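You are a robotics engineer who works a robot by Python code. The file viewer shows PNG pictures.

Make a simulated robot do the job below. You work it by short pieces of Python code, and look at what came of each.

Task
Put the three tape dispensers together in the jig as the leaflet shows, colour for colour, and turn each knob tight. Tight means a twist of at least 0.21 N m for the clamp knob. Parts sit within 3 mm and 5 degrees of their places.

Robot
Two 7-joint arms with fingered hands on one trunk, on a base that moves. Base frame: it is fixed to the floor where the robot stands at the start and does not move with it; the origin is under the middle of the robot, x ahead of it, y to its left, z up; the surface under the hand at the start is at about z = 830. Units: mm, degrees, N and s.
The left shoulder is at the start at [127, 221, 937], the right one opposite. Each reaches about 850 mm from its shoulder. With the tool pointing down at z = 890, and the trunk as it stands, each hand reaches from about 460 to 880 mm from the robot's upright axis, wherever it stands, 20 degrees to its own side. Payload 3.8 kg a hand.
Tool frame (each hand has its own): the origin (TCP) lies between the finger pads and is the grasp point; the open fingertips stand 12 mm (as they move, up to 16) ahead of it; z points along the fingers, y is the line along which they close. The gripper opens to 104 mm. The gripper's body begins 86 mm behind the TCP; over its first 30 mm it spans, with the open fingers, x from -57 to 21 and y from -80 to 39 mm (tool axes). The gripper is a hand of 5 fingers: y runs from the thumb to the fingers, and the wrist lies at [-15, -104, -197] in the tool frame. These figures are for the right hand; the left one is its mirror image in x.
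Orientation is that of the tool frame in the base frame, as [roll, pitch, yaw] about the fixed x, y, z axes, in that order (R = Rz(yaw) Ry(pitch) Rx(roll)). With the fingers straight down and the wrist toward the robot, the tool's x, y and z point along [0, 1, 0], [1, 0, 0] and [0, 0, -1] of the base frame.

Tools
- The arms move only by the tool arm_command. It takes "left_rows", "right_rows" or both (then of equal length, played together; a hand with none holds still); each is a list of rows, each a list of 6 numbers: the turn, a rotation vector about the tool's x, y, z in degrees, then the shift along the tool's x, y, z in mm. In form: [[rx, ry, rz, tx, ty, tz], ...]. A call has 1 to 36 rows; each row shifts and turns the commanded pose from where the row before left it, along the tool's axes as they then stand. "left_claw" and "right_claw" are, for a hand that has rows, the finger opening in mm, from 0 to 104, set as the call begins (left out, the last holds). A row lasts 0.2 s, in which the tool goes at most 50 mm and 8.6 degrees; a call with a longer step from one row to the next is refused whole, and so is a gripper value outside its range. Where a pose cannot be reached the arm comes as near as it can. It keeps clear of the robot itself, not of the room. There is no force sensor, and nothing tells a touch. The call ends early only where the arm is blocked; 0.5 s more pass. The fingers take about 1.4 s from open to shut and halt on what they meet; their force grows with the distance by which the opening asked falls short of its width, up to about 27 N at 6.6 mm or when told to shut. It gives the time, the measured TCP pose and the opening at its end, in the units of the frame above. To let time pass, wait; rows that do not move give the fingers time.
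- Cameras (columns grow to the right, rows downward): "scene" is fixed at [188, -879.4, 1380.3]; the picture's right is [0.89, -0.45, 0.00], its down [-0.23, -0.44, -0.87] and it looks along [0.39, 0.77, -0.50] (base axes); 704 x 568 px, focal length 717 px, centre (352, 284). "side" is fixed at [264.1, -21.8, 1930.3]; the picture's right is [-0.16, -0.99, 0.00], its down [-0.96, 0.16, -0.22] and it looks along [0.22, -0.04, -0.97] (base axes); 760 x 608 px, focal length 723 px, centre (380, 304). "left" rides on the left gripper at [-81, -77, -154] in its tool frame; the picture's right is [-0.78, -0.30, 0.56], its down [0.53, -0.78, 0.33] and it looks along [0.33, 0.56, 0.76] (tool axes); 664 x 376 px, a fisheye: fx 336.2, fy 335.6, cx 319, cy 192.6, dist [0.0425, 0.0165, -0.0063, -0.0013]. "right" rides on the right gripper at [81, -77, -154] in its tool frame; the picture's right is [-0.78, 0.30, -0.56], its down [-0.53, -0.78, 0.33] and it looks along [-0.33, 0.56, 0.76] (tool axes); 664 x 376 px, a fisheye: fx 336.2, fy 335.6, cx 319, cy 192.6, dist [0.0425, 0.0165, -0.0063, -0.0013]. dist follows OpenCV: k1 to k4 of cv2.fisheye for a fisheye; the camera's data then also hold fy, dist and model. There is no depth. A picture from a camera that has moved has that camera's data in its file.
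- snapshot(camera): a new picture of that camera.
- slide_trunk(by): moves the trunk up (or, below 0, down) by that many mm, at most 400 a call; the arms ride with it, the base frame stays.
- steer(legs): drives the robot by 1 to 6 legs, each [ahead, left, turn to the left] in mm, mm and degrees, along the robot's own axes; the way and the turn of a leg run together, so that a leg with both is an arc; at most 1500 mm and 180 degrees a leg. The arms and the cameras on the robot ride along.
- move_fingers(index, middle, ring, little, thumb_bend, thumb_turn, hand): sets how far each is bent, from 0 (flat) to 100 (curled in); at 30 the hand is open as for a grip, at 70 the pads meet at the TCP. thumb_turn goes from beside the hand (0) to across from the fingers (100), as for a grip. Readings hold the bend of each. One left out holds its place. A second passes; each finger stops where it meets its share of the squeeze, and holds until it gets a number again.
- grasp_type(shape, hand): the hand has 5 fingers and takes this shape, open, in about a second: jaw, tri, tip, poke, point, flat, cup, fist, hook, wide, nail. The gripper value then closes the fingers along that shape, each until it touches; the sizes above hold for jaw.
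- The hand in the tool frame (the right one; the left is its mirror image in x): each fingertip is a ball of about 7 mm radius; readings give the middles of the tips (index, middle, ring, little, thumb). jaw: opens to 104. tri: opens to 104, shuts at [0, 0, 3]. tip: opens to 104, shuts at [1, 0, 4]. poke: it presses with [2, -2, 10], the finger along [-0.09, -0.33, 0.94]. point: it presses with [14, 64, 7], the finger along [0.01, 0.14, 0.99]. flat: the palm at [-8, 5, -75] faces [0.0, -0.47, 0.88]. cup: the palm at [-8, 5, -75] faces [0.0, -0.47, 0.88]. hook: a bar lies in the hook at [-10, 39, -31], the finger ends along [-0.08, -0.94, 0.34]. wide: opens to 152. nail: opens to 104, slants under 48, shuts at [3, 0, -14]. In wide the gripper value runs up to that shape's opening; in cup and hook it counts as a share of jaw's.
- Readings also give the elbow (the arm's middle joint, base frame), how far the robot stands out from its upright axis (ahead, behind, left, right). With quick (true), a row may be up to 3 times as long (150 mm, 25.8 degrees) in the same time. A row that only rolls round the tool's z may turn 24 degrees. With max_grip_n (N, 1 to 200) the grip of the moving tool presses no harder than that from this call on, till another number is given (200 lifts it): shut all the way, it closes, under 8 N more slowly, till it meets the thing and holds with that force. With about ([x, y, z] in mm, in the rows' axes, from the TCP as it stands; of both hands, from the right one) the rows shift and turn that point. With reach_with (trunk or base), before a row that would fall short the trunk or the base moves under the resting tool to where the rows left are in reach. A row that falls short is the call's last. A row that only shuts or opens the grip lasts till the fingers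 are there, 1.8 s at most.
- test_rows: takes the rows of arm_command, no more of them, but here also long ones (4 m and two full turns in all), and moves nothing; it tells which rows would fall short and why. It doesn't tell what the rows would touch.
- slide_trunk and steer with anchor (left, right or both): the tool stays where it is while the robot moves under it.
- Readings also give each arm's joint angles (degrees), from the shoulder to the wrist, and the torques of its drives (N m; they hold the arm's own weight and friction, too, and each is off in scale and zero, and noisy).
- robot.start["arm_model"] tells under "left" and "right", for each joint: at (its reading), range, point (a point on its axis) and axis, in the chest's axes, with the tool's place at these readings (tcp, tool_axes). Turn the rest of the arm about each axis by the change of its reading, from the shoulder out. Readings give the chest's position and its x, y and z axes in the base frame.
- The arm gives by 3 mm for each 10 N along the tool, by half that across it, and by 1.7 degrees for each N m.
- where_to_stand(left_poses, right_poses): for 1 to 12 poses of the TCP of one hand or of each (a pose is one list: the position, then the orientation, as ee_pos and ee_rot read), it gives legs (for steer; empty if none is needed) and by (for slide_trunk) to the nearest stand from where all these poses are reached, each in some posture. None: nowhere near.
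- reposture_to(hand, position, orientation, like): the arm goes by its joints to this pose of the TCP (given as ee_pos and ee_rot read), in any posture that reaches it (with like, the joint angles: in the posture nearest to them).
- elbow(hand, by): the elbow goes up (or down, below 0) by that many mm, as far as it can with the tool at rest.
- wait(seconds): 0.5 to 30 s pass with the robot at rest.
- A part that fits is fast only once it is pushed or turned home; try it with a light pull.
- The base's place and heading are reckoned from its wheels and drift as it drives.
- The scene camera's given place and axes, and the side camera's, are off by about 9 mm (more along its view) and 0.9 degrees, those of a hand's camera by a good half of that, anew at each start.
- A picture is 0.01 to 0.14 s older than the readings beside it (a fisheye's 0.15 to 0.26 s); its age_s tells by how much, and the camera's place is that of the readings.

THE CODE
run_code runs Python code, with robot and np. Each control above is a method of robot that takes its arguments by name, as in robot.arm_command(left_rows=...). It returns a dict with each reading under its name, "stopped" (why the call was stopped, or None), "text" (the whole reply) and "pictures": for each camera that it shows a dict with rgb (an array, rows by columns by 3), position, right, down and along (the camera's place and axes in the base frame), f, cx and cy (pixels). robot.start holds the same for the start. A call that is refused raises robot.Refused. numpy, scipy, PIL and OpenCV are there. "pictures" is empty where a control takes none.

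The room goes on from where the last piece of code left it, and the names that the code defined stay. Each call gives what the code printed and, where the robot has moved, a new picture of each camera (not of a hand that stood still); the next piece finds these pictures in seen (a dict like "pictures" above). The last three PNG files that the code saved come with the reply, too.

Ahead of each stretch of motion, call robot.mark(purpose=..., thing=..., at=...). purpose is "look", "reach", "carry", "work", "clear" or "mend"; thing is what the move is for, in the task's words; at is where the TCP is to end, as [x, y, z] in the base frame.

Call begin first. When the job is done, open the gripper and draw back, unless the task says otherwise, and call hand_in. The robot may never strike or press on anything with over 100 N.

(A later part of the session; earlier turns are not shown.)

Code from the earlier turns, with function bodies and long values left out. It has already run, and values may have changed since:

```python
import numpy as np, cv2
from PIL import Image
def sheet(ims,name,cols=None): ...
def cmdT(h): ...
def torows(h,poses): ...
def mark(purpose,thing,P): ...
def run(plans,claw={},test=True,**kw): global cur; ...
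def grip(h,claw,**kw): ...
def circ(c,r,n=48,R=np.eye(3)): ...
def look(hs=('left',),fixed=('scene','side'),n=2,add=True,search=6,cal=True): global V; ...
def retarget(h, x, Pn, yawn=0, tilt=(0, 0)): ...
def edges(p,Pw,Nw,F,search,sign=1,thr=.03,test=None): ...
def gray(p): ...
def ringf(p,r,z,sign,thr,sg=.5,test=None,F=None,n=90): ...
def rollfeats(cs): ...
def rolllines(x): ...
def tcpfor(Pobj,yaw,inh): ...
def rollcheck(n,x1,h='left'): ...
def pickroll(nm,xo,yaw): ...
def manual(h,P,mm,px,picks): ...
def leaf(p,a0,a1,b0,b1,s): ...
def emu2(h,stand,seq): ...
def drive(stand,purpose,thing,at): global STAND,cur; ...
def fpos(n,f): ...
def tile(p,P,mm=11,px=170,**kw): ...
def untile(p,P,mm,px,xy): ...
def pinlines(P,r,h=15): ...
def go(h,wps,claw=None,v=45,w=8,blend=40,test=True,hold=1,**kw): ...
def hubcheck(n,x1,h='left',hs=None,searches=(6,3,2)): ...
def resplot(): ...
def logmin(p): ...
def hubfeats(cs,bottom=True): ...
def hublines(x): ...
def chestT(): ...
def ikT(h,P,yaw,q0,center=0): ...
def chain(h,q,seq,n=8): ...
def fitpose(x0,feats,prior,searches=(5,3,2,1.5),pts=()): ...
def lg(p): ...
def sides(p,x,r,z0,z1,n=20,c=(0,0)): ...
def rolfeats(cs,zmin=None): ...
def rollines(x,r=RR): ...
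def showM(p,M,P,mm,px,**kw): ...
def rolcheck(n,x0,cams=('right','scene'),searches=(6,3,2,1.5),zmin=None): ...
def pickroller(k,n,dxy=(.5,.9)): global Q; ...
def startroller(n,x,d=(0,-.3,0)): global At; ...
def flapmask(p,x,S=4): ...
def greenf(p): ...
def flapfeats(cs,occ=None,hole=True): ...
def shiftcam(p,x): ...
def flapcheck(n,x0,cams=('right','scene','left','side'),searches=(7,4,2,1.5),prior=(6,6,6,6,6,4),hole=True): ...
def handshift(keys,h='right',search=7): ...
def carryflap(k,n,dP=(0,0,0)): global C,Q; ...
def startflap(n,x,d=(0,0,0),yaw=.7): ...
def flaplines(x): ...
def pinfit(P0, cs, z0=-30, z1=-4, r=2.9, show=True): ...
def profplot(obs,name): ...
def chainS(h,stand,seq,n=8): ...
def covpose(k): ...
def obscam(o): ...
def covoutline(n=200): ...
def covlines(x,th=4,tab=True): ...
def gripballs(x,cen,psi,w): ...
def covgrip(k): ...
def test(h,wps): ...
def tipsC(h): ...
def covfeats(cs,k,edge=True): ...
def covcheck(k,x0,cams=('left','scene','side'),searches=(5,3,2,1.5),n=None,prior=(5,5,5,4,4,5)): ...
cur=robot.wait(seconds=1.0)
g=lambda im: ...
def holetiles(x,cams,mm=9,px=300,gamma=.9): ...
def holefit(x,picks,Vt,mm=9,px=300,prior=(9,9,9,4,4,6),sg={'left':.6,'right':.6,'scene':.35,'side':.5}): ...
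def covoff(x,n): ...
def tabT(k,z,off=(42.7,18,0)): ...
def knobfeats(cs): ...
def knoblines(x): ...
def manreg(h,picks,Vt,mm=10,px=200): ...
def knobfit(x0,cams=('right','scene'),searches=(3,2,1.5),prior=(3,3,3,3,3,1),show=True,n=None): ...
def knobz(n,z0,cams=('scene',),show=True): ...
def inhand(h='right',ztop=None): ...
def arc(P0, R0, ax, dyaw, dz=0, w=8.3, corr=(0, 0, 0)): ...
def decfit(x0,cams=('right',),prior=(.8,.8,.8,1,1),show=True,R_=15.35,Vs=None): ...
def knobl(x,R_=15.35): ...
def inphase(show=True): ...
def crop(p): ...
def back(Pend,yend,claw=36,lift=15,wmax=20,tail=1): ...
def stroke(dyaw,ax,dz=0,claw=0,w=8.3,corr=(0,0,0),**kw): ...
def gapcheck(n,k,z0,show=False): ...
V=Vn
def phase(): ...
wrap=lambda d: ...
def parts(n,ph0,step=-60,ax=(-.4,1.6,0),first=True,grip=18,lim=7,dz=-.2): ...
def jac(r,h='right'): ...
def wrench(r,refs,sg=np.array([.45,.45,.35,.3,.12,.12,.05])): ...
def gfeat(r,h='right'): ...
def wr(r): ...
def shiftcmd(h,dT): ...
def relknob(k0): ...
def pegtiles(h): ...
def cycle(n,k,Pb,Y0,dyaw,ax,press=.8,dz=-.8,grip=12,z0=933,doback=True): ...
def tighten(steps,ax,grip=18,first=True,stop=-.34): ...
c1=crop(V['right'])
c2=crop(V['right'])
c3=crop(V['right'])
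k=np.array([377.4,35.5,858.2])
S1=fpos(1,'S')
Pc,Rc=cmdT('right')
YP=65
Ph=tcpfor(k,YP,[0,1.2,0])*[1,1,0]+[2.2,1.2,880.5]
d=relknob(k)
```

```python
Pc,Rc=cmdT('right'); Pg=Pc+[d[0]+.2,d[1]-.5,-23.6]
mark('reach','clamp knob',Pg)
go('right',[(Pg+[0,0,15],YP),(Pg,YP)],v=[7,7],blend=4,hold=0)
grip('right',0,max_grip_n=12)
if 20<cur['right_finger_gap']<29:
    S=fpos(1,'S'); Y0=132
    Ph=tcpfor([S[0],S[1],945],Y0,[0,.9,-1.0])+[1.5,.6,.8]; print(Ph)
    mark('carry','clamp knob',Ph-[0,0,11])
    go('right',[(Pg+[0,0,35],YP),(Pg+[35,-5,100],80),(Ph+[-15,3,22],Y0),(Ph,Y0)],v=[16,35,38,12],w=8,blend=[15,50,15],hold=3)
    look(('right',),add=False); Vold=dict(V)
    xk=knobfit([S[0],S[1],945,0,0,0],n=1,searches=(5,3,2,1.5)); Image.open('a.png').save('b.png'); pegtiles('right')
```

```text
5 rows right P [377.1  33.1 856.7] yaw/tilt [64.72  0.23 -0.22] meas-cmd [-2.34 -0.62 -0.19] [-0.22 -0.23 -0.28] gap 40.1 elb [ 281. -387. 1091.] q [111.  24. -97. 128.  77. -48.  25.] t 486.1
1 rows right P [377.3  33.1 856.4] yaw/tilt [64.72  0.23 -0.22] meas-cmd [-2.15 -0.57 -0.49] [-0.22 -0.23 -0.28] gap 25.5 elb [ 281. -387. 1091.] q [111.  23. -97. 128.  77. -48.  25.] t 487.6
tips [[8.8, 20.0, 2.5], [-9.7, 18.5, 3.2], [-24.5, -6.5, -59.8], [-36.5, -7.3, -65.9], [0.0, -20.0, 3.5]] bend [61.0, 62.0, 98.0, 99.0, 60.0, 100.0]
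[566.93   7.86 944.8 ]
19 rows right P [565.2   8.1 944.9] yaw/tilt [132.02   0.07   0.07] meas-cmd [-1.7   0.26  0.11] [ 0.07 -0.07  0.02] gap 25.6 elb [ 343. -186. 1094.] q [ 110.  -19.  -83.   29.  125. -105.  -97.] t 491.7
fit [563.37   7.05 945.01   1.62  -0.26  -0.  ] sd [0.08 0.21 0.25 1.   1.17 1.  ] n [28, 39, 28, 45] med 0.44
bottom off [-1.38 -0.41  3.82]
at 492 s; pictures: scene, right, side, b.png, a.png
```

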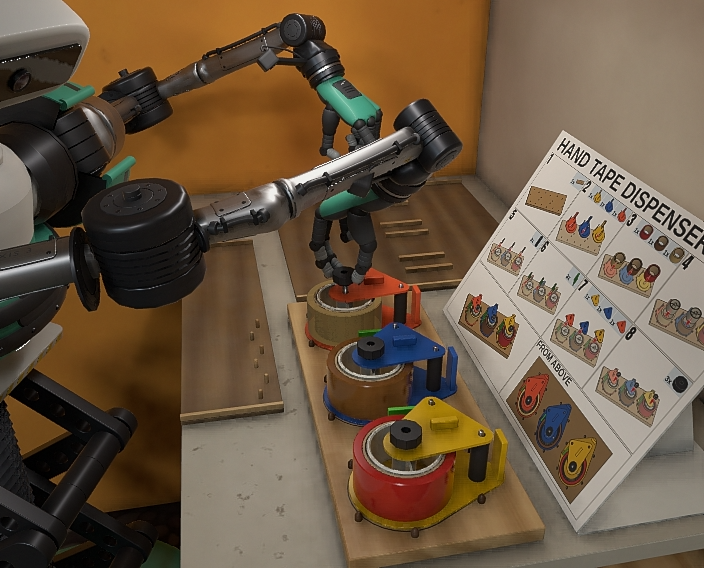

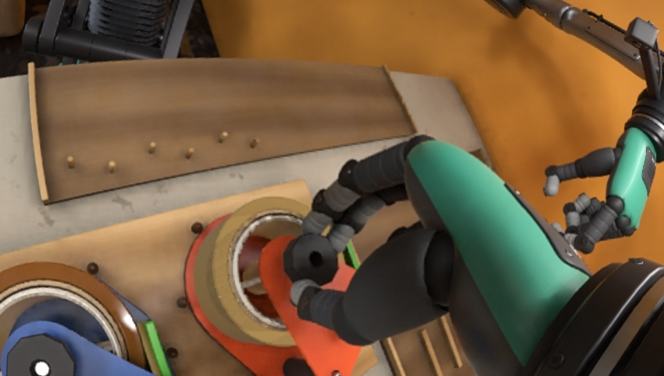

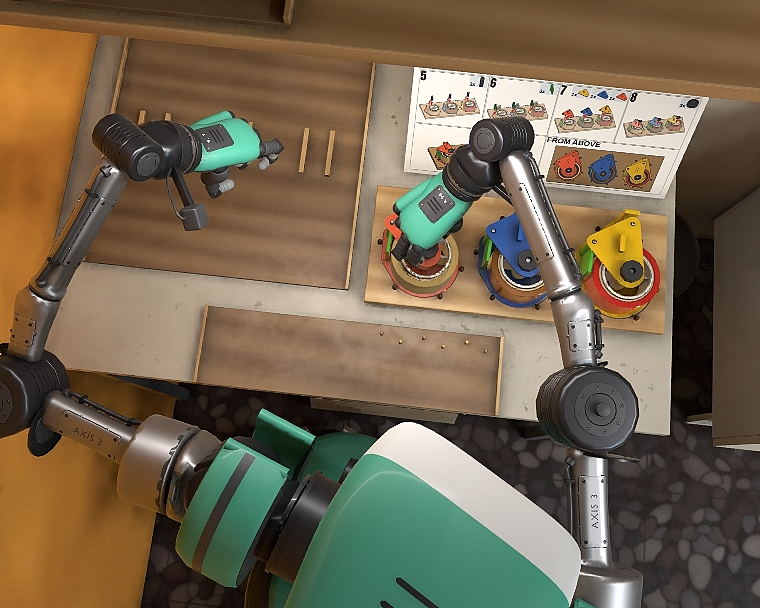

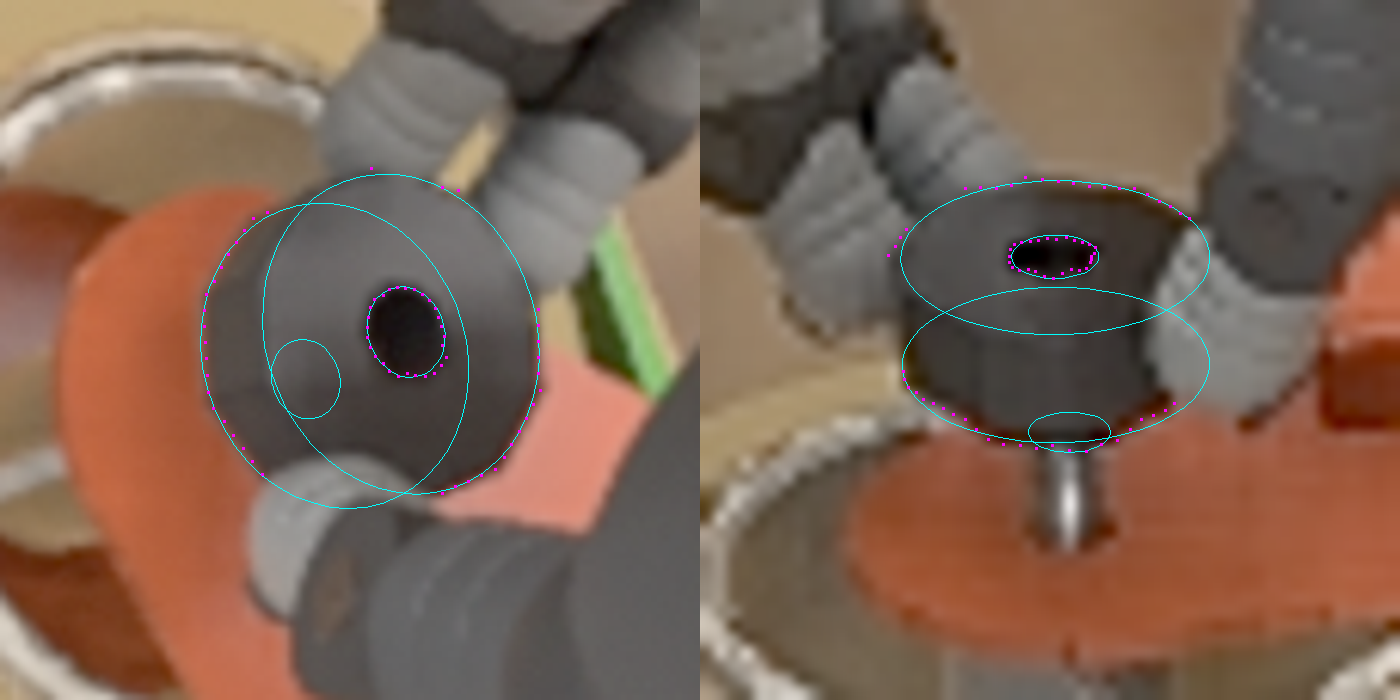

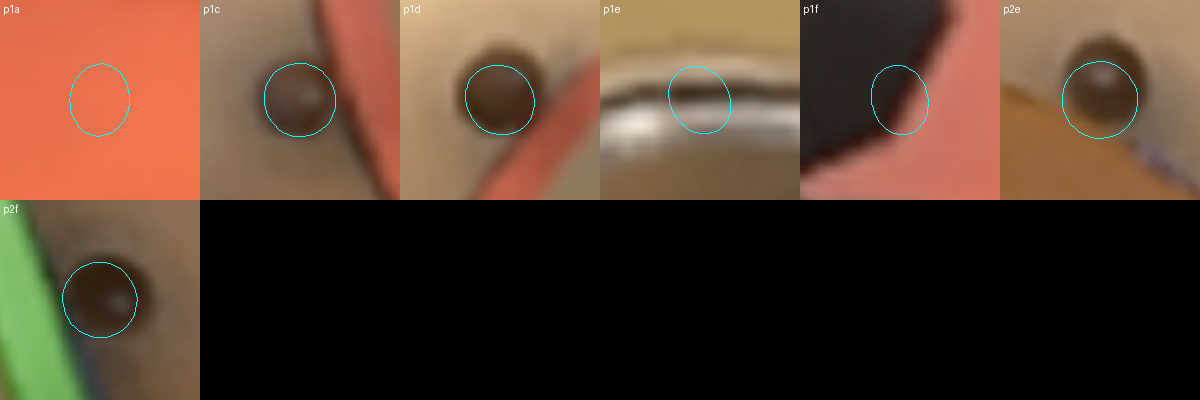

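```python
manreg('right',{'p1c':(100,97),'p1d':(101,88),'p2e':(103,81),'p2f':(109,97)},Vold)
xk=knobfit(xk,n=1)
xc,M=fitpose(np.r_[S[:2],915,0,0,0],covfeats([V['right']],'r'),np.array([2,2,.2,.05,.05,1]),searches=(3,2,1.5))
sheet([showM(V['right'],M,S+[25,0,-10],65,700,lines=covlines(xc,0),gamma=.7),tile(V['scene'],S,22,700,lines=[circ(S,4),circ(S-[0,0,9.5],4),circ(S-[0,0,9.5],4.6)],gamma=.7)],'b.png',2)
```

```text
rms 1.02 E [-0.76  5.51  5.73 -0.57  0.02 -0.41] [-0.43 -1.73  0.98  0.61  0.4  -0.16] z 5.62 W [ 0.27  1.28 -0.25] sd 1.0174721323263252 [0.4  0.75 0.06] last n [-0.37  0.3   0.36 -0.13  0.02  0.1 ]
fit [563.8    6.09 945.36   1.92   0.42   0.01] sd [0.09 0.22 0.26 1.02 1.19 1.  ] n [28, 40, 28, 45] med 0.47
bottom off [-1.14 -1.29  4.17]
fit [565.25   7.97 914.88  -0.     0.01  -1.08] sd [0.18 0.26 0.3  0.05 0.05 0.27] n [42, 7] med 0.26
at 492 s; pictures: a.png, b.png
```

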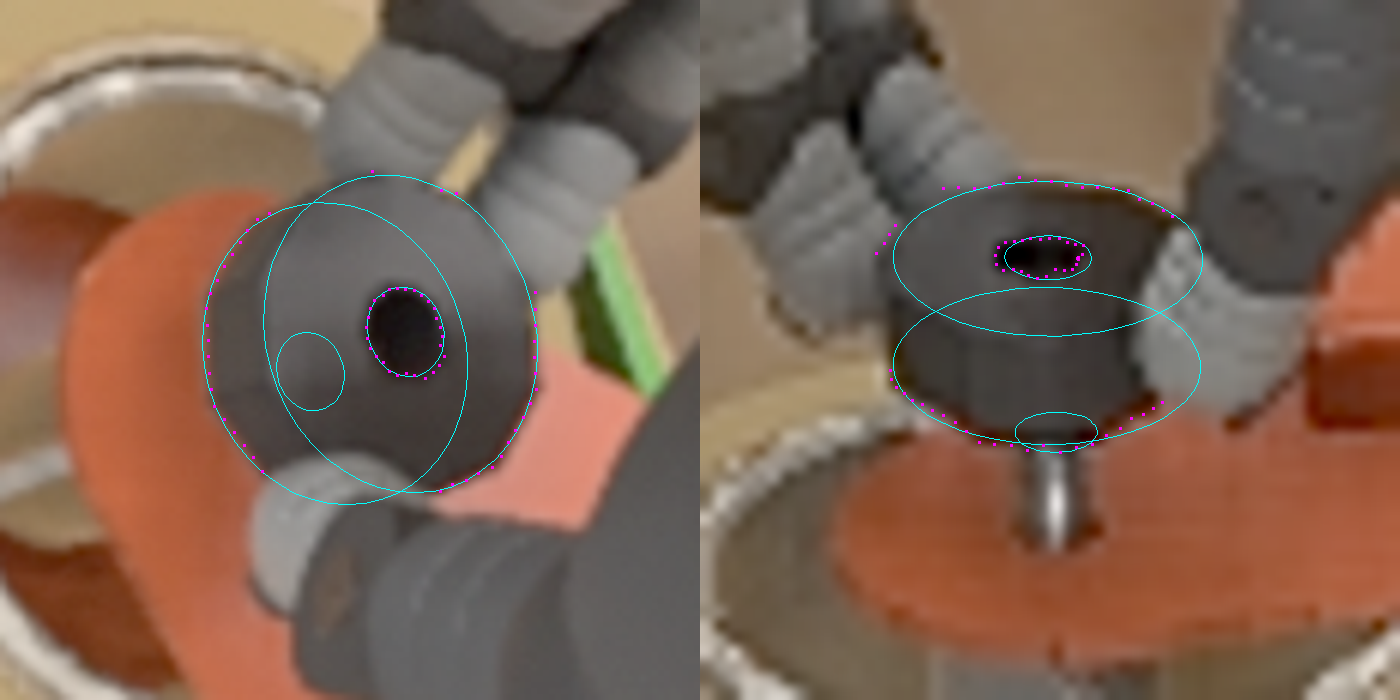

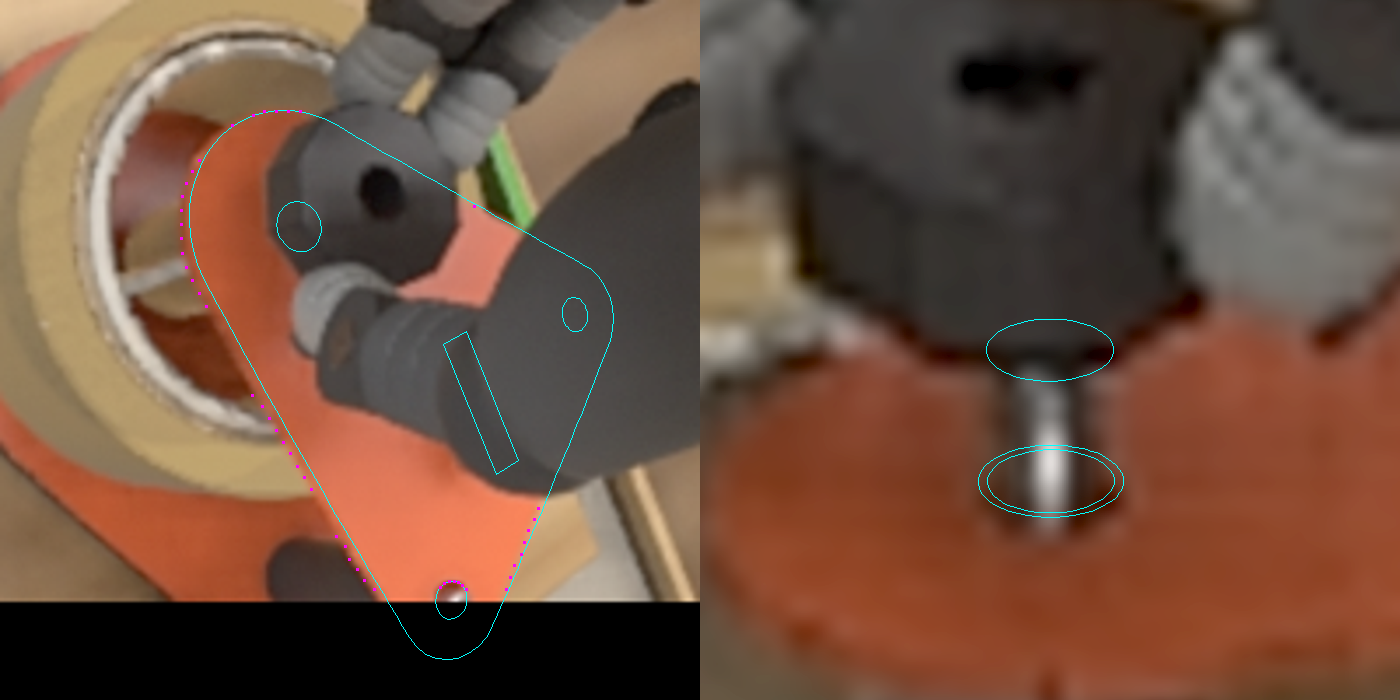

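```python
Pc,Rc=cmdT('right'); Pn=Pc+[1.4,1.15,0]
mark('carry','clamp knob',Pn-[0,0,12.3])
run({'right':[(Pn+[0,0,-dz],Rc) for dz in (.3,1.5,3.2,5.5,8,10.4,12.3,12.3)]}); wr(cur)
look(('right',),add=False)
xc,xk=gapcheck(1,'r',934.5,True); xk=knobz(1,934.5,show=False); phase()
```

```text
8 rows right P [566.1   9.7 934.6] yaw/tilt [131.92   0.07   0.07] meas-cmd [-2.3   0.68  2.11] [ 0.07 -0.07 -0.08] gap 23.9 elb [ 345. -185. 1090.] q [ 109.  -20.  -83.   28.  124. -104.  -98.] t 493.5
493.5 yaw 132 F [ 0.3 -0.4 -3.1] M [0.03 0.03 0.06] sd 0.09 d7 -0.08
fit [563.81   8.5  915.    -0.     0.    -1.44] sd [0.29 0.87 0.05 0.05 0.05 0.83] n [56, 15] med 0.45
fit [564.32   8.5  933.94  -0.     0.     0.  ] sd [0.16 0.05 0.16 0.1  0.1  1.  ] n [28, 45] med 0.32
fit [564.29   7.93 934.25  -0.     0.01   0.  ] sd [0.17 0.1  0.17 0.1  0.1  1.  ] n [28, 45] med 0.34
   knob phase 20.9 in-hand 32.9 [-1.6  1.6 -2.5]
at 493 s; pictures: scene, right, side, a.png
```

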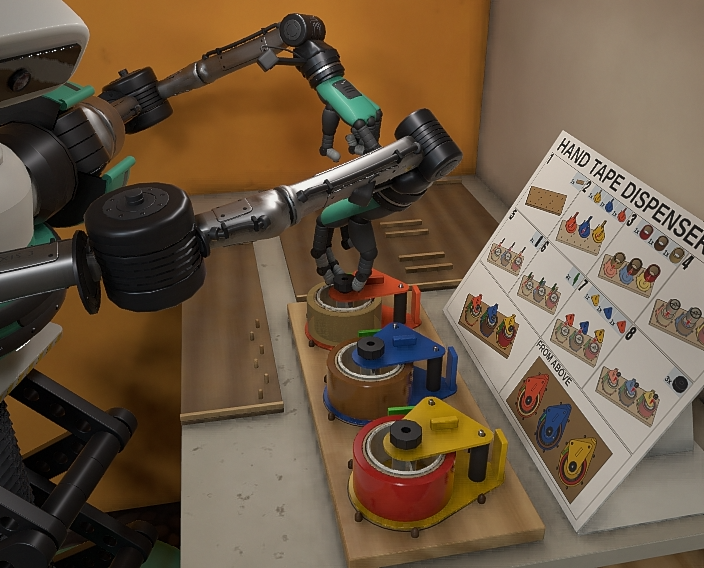

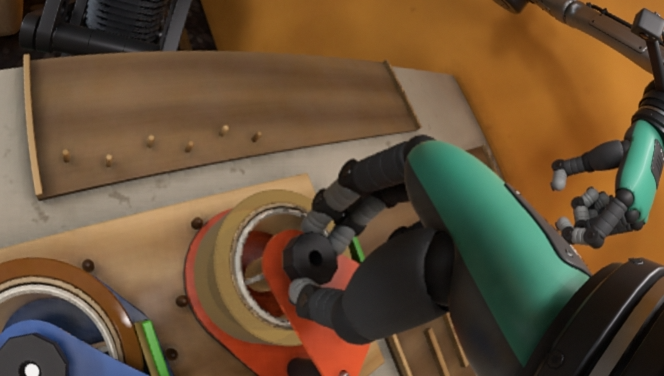

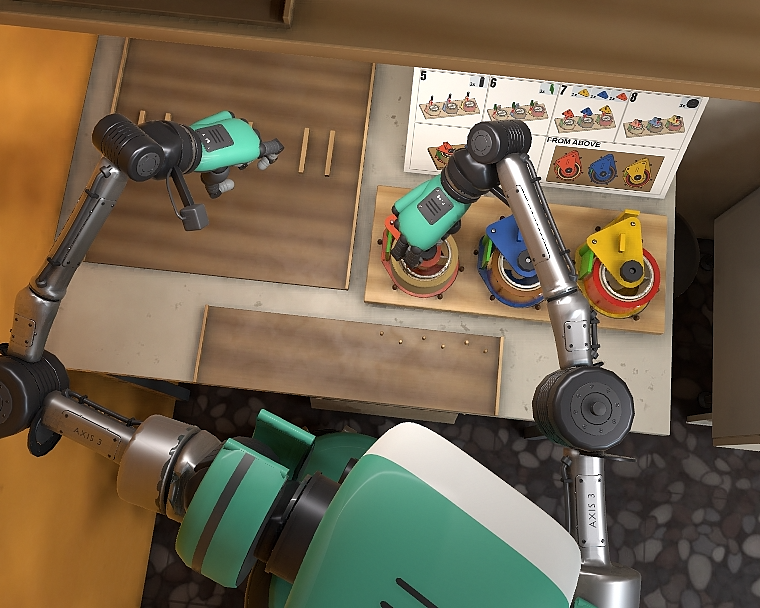

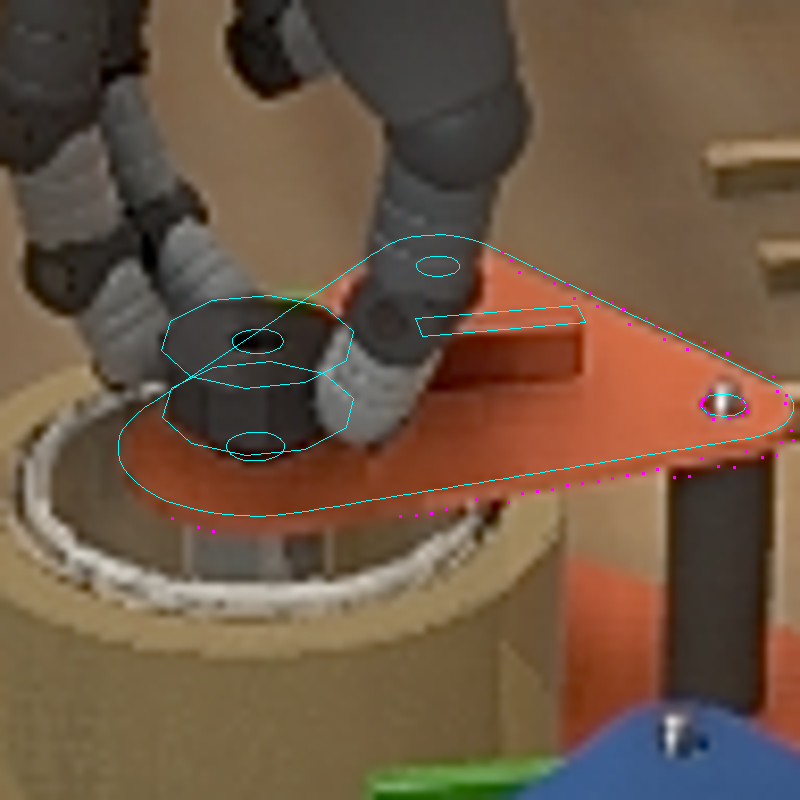

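```python
Pc,Rc=cmdT('right'); ax=[-.3,1.0,0]
for D in (-222,-217,-212,-207):
    t=robot.test_rows(right_rows=torows('right',arc(Pc,Rc,ax,D,dz=-1)))['text']; print(D,t[:150])
    if 'every row' in t: break
D+=3
mark('work','clamp knob',Pc-[0,0,4])
run({'right':arc(Pc-[0,0,.2],Rc,ax,D,dz=-.8)}); wr(cur); phase(); c1=crop(V['right'])
P1=Pc+[0,0,-.6]
back(P1,132,claw=35); wr(cur)
look(('right',),add=False)
xk=knobz(1,933.5,show=False); phase()
sheet([c1,crop(V['right'])],'b.png',2)
```

```text
-222 right hand would fall short: row 27, 28 (row 27: joint 2, 6 at its end (1 is at the shoulder); short by 1.0 mm and 7.0 degrees; no clear posture reach
-217 right hand would fall short: row 27 (row 27: joint 2, 6 at its end (1 is at the shoulder); short by 1.0 mm and 5.0 degrees; no clear posture reaches t
-212 every row is in reach
right fingertips at the last pose, as now bent (base frame): [[555.0, -163.0, 923.0], [538.0, -159.0, 923.0], [524.0, -136.0, 99
26 rows right P [563.6   9.7 933. ] yaw/tilt [-76.98   0.22  -0.05] meas-cmd [-4.42 -1.27  1.51] [-0.05 -0.22  0.02] gap 25.9 elb [ 338. -158. 1123.] q [ 118.  -23.  -94.   58.   79. -115.  131.] t 499.1
499.1 yaw -77 F [ 5.1 -0.3 -1.7] M [-0.03 -0.04 -0.06] sd 0.09 d7 0.24
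   knob phase 27.1 in-hand 32.1 [ 2.8 -0.5 -5. ]
18 rows right P [567.4   8.2 932.1] yaw/tilt [132.22  -0.27   0.3 ] meas-cmd [-0.95 -0.81  0.21] [0.3  0.27 0.22] gap 34.0 elb [ 346. -174. 1090.] q [ 108.  -21.  -82.   26.  122. -105.  -99.] t 503.7
503.7 yaw 132 F [ 0.  -0.2  0.7] M [-0.02  0.02  0.06] sd 0.09 d7 -0.03
fit [565.91   7.92 934.35  -0.     0.    -0.  ] sd [0.16 0.1  0.16 0.1  0.1  1.  ] n [28, 55] med 0.33
   knob phase 25.8 in-hand 1.6 [-1.   1.4  0.3]
at 504 s; pictures: scene, right, side, b.png
```

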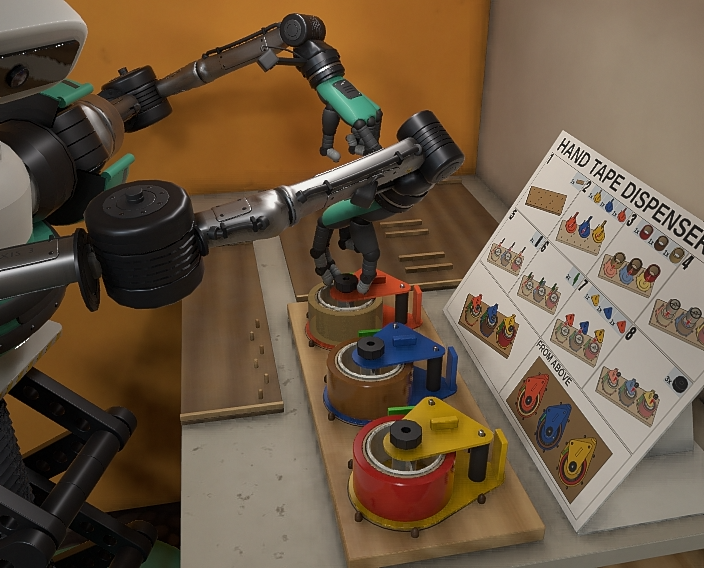

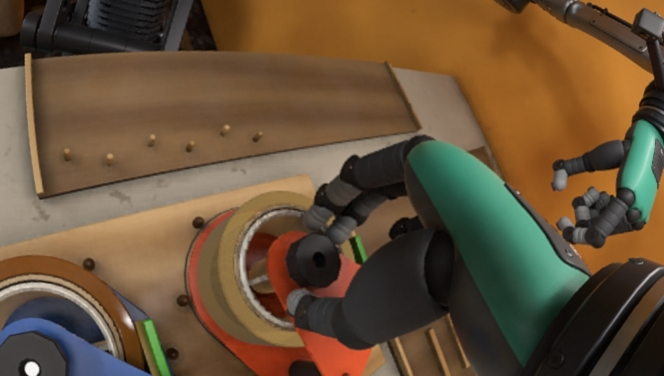

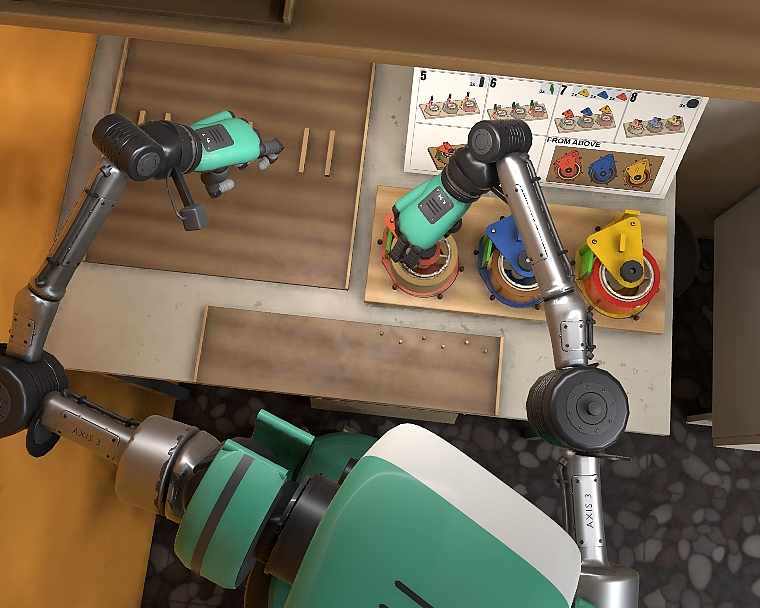

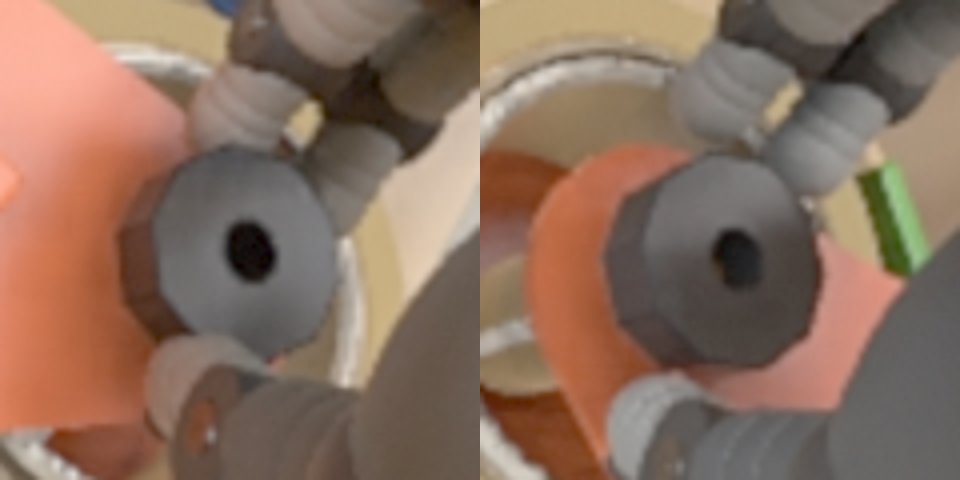

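```python
def cycle(n,Pb,Y0,dyaw,ax,press=.8,dz=-.8,grip=12,z0=933,corr=(0,0,0),doback=True):
    Pc,Rc=cmdT('right'); pl=[(Pc,Rc)]+arc(Pc-[0,0,press],Rc,ax,dyaw,dz=dz,corr=corr)
    run({'right':pl},{'right':0},max_grip_n=grip); w=wr(cur); ph=phase(); c1=crop(V['right'])
    if doback and w[5]>-.2:
        back(Pb,Y0,claw=35); look(('right',),add=False)
        xk=knobz(n,z0,show=False); phase()
    sheet([c1,crop(V['right'])],'b.png',2)
P1=P1+[-.4,0,-1.0]
cycle(1,P1,132,-206,[-.5,1.2,0],press=1.2,dz=-.6,corr=(-1.5,-.3,0))
```

```text
27 rows right P [564.7  10.5 930.9] yaw/tilt [-74.08   0.04   0.22] meas-cmd [-1.89 -0.68  0.81] [ 0.22 -0.04 -0.08] gap 23.4 elb [ 337. -165. 1123.] q [ 119.  -22.  -94.   60.   79. -114.  129.] t 510.2
510.2 yaw -74 F [-1.4  1.2  0.5] M [ 0.02  0.07 -0.06] sd 0.09 d7 -0.05
   knob phase 24.9 in-hand 27.0 [-0.3  1.4 -2.7]
18 rows right P [567.    9.2 931.4] yaw/tilt [132.02  -0.07  -0.07] meas-cmd [-0.94  0.22  0.51] [-0.07  0.07  0.02] gap 34.6 elb [ 344. -180. 1088.] q [ 109.  -20.  -83.   28.  124. -104.  -98.] t 515.1
fit [564.5    7.93 933.58  -0.     0.     0.  ] sd [0.17 0.1  0.15 0.1  0.1  1.  ] n [28, 55] med 0.39
   knob phase 4.2 in-hand 16.1 [ 0.9  1.9 -1.3]
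at 515 s; pictures: scene, side, b.png
```

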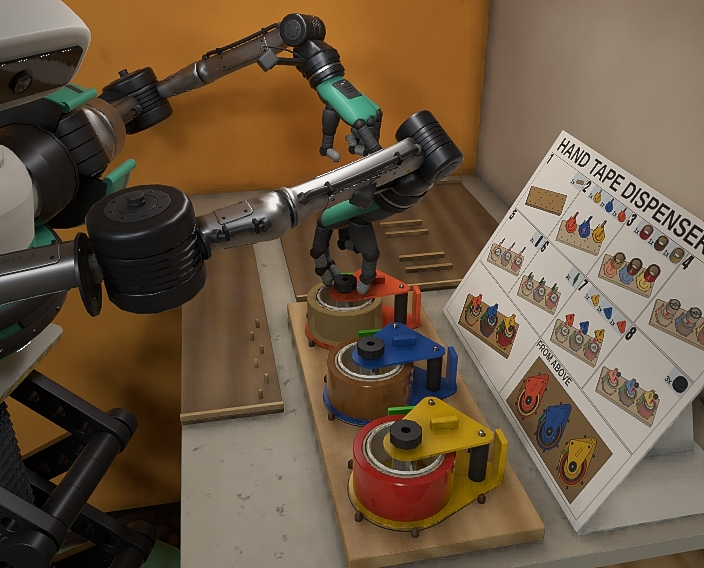

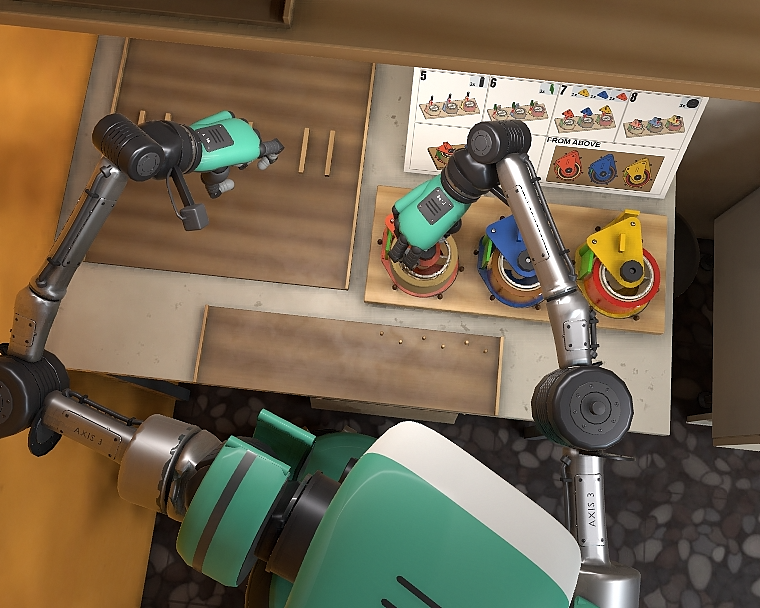

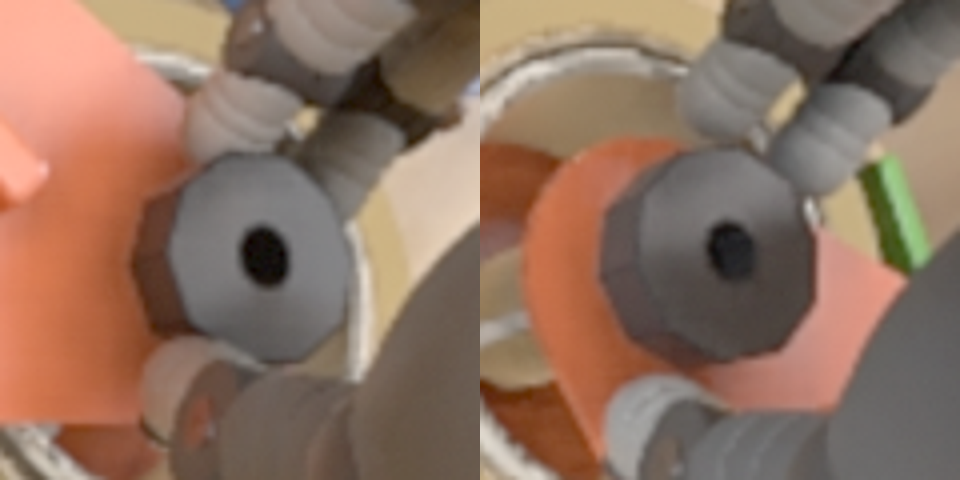

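```python
P1=P1+[-.6,.3,-.8]
cycle(1,P1,132,-206,[0,1.8,0],press=.4,dz=-.6,corr=(-.8,-.5,0),z0=932.7)
Image.open('b.png').save('a.png')
if cur['right_finger_gap']>30:
    P1=P1+[0,0,-.8]
    cycle(1,P1,132,-206,[-.2,1.3,0],press=.3,dz=-.6,corr=(-.8,-.5,0),z0=932)
```

```text
27 rows right P [562.9  11.  932.3] yaw/tilt [-74.18  -0.01  -0.32] meas-cmd [-2.56 -0.59  2.41] [-0.32  0.01 -0.18] gap 24.1 elb [ 336. -163. 1129.] q [ 120.  -22.  -96.   60.   81. -113.  130.] t 521.6
521.6 yaw -74 F [1.5 1.  0.4] M [ 0.01  0.01 -0.01] sd 0.09 d7 0.05
   knob phase 20.1 in-hand 22.3 [ 0.7  2.  -1.1]
18 rows right P [566.4   9.3 932.3] yaw/tilt [132.12  -0.15  -0.13] meas-cmd [-1.    0.05  2.21] [-0.13  0.15  0.12] gap 34.9 elb [ 344. -181. 1089.] q [ 108.  -20.  -81.   28.  122. -105.  -98.] t 526.1
fit [565.75   7.92 932.87  -0.01   0.     0.  ] sd [0.17 0.1  0.17 0.1  0.1  1.  ] n [28, 47] med 0.39
   knob phase 27.3 in-hand 3.2 [-0.   1.2 -2. ]
27 rows right P [564.3   9.5 931.8] yaw/tilt [-74.28   0.08  -0.29] meas-cmd [-1.33 -1.69  2.61] [-0.29 -0.08 -0.28] gap 24.2 elb [ 334. -165. 1130.] q [ 121.  -22.  -96.   60.   82. -112.  130.] t 532.8
532.8 yaw -74 F [-2.8  3.4 -2.3] M [-0.06  0.05 -0.09] sd 0.09 d7 -0.12
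   knob phase 33.9 in-hand 0.2 [-1.8  1.9 -0. ]
18 rows right P [564.8   8.7 932.7] yaw/tilt [132.22  -0.15  -0.13] meas-cmd [-2.58 -0.6   3.41] [-0.13  0.15  0.22] gap 35.4 elb [ 344. -177. 1088.] q [ 108.  -20.  -83.   28.  124. -104.  -98.] t 537.7
fit [563.96   7.93 931.45  -0.     0.     0.  ] sd [0.16 0.1  0.17 0.1  0.1  1.  ] n [27, 54] med 0.32
   knob phase 30.6 in-hand 6.4 [ 1.2  0.7 -2.1]
at 538 s; pictures: scene, side, a.png, b.png
```

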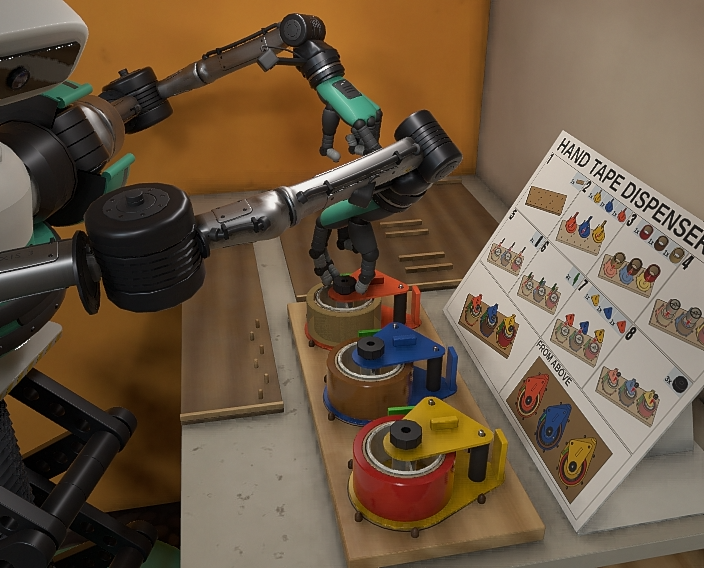

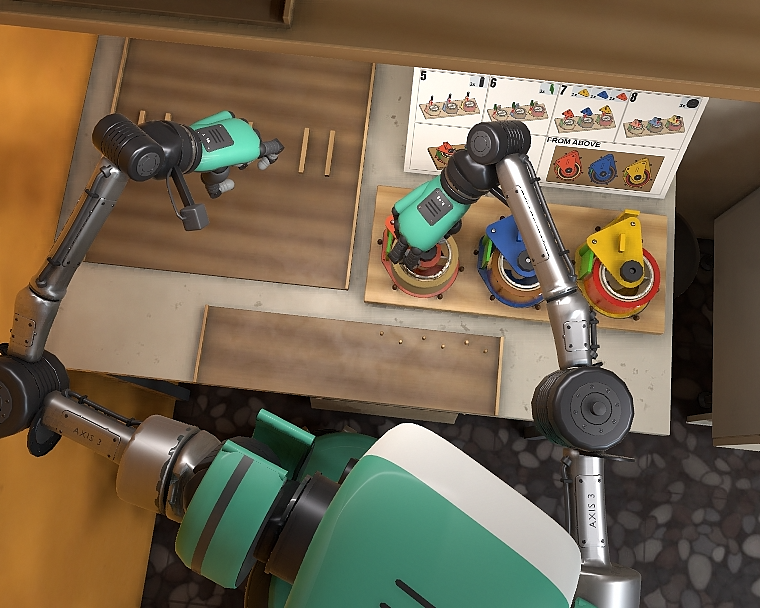

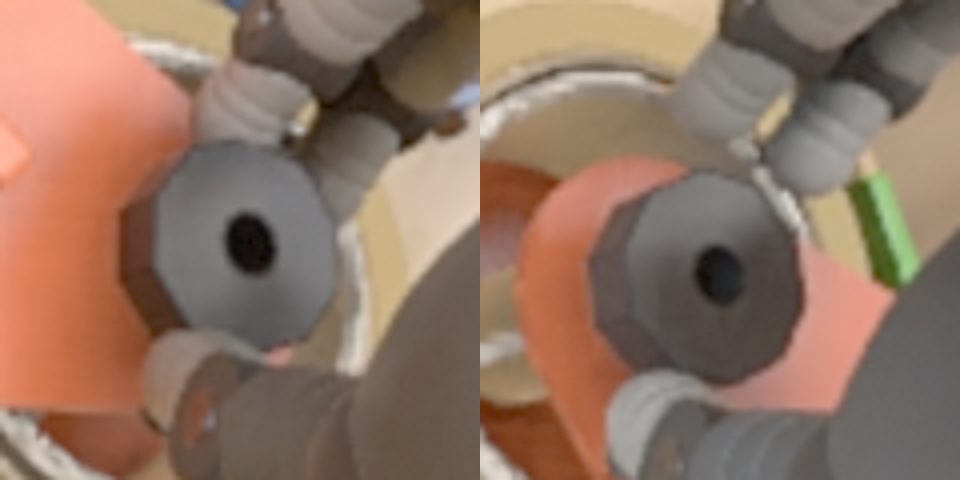

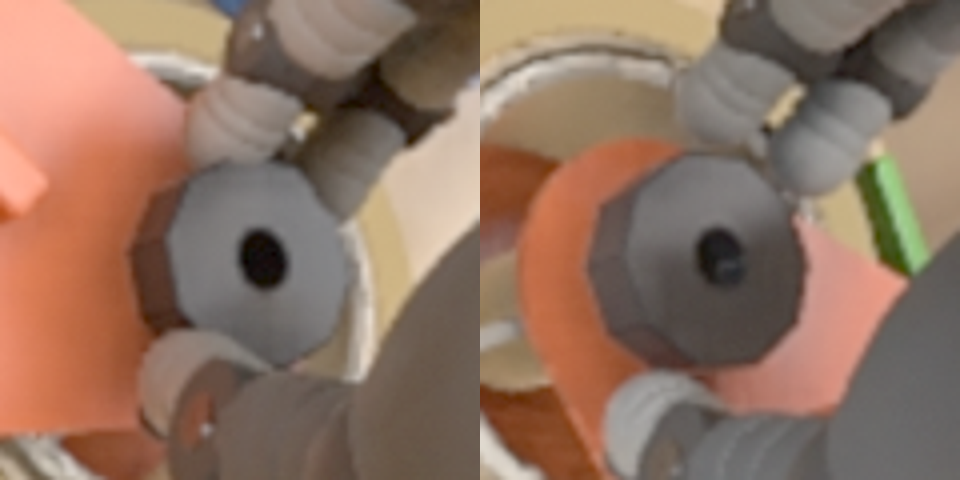

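```python
Pc,Rc=cmdT('right'); Pn=Pc+[0,0,-2.6]; ax=[0,1.3,0]
run({'right':[(Pc+[0,0,-2],Rc),(Pn,Rc),(Pn,Rc)]+arc(Pn,Rc,ax,-206,dz=-.7,corr=(-.5,-.9,0))},{'right':0},max_grip_n=14); w=wr(cur); phase(); c1=crop(V['right'])
if w[5]>-.2:
    P1=np.array([567.3,9.2,925.6])
    back(P1,112,claw=35); look(('right',),add=False); xk=knobz(1,931,show=False); phase()
sheet([c1,crop(V['right'])],'b.png',2)
```

```text
29 rows right P [562.6   9.7 928.2] yaw/tilt [-74.08   0.51   0.04] meas-cmd [-3.01 -0.86  2.21] [ 0.04 -0.51 -0.08] gap 21.1 elb [ 337. -168. 1125.] q [ 119.  -22.  -95.   62.   79. -113.  130.] t 543.8
543.8 yaw -74 F [ 2.8  1.2 -1.5] M [-0.04  0.01 -0.08] sd 0.09 d7 0.13
   knob phase 11.3 in-hand 13.4 [ 2.3  1.1 -2.5]
17 rows right P [565.   10.7 927.5] yaw/tilt [112.22  -0.02  -0.22] meas-cmd [-2.27  1.53  1.92] [-0.22  0.02  0.22] gap 34.5 elb [ 339. -253. 1080.] q [107.  -5. -82.  53. 123. -87. -73.] t 548.3
fit [565.52   7.92 931.83  -0.    -0.     0.  ] sd [0.18 0.1  0.16 0.1  0.1  1.  ] n [28, 43] med 0.35
   knob phase 12.9 in-hand 8.7 [-1.2 -0.5 -1.2]
at 548 s; pictures: scene, right, side, b.png
```

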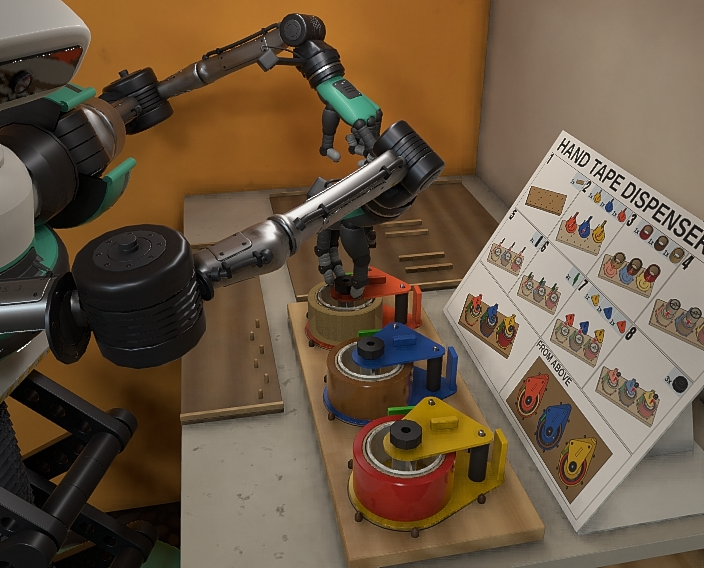

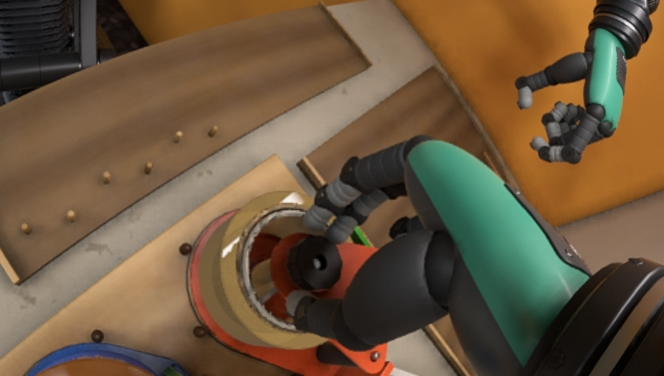

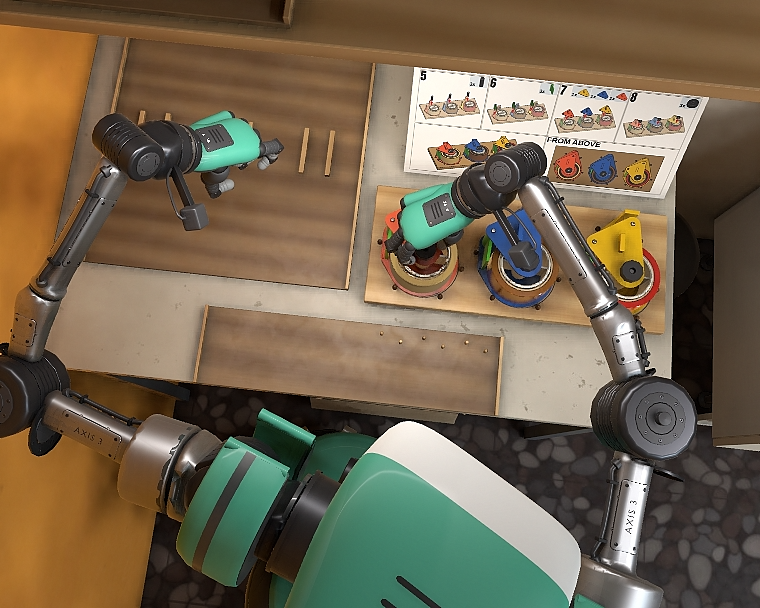

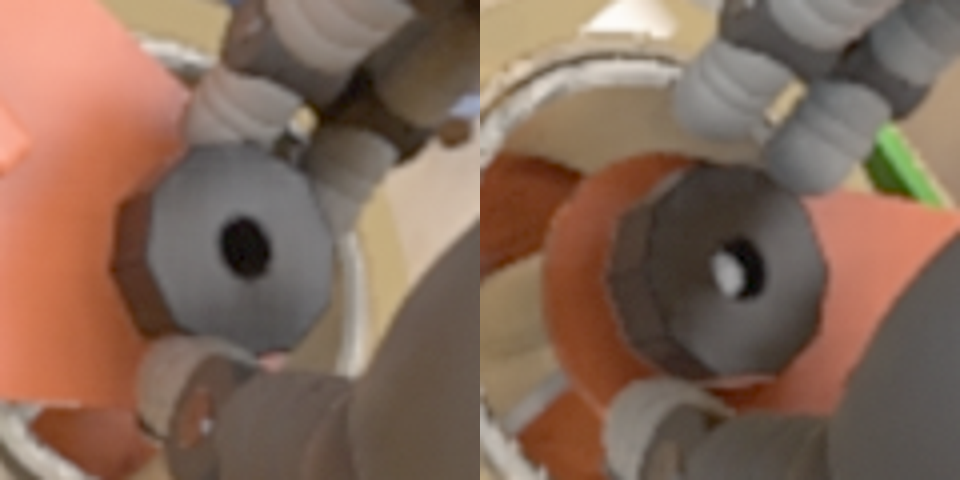

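```python
Pc,Rc=cmdT('right'); Pn=Pc+Rc@[-.8,-1.3,-.6]; ax=[-.3,.9,0]
run({'right':[(Pn,Rc),(Pn,Rc),(Pn,Rc)]+arc(Pn,Rc,ax,-55,w=7.5)},{'right':0},max_grip_n=20); w=wr(cur); phase(); cr=[crop(V['right'])]; print(cur['right_fingertips'])
if w[5]>-.2:
    stroke(-35,ax,claw=None,w=7); w=wr(cur); phase(); cr.append(crop(V['right']))
sheet(cr,'b.png',len(cr))
```

```text
11 rows right P [566.    8.9 928.5] yaw/tilt [57.02 -0.11  0.19] meas-cmd [-1.78  0.26  2.32] [0.19 0.11 0.02] gap 20.2 elb [ 307. -337. 1126.] q [117.  12. -96.  88. 105. -51.  -4.] t 551.0
551.0 yaw 57 F [ 0.6 -1.5 -0.1] M [ 0.   -0.01 -0.01] sd 0.09 d7 -0.05
   knob phase 4.5 in-hand 19.5 [ 0.5  0.8 -1.9]
[[8.9, 18.2, 5.0], [-9.5, 16.4, 3.3], [-26.0, -4.4, -65.0], [-36.8, -5.0, -71.4], [-1.1, -19.3, 2.6]]
6 rows right P [565.4   9.3 928.4] yaw/tilt [22.52  0.02  0.22] meas-cmd [-2.09  0.1   2.22] [ 0.22 -0.02  0.52] gap 20.2 elb [ 295. -315. 1186.] q [ 132.    8. -107.   98.   87.  -49.   53.] t 552.7
tq [14.36, 3.85, 7.55, -4.67, -0.57, 0.17, 0.15] tips [[9.2, 18.0, 4.6], [-9.5, 16.4, 3.3], [-2.6, -19.3, 2.5]]
552.7 yaw 23 F [ 0.2 -0.8  1.7] M [-0.05  0.07 -0.22] sd 0.09 d7 0.13
   knob phase 7.3 in-hand 20.8 [-0.6  1.3 -0.4]
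at 553 s; pictures: scene, right, side, b.png
```

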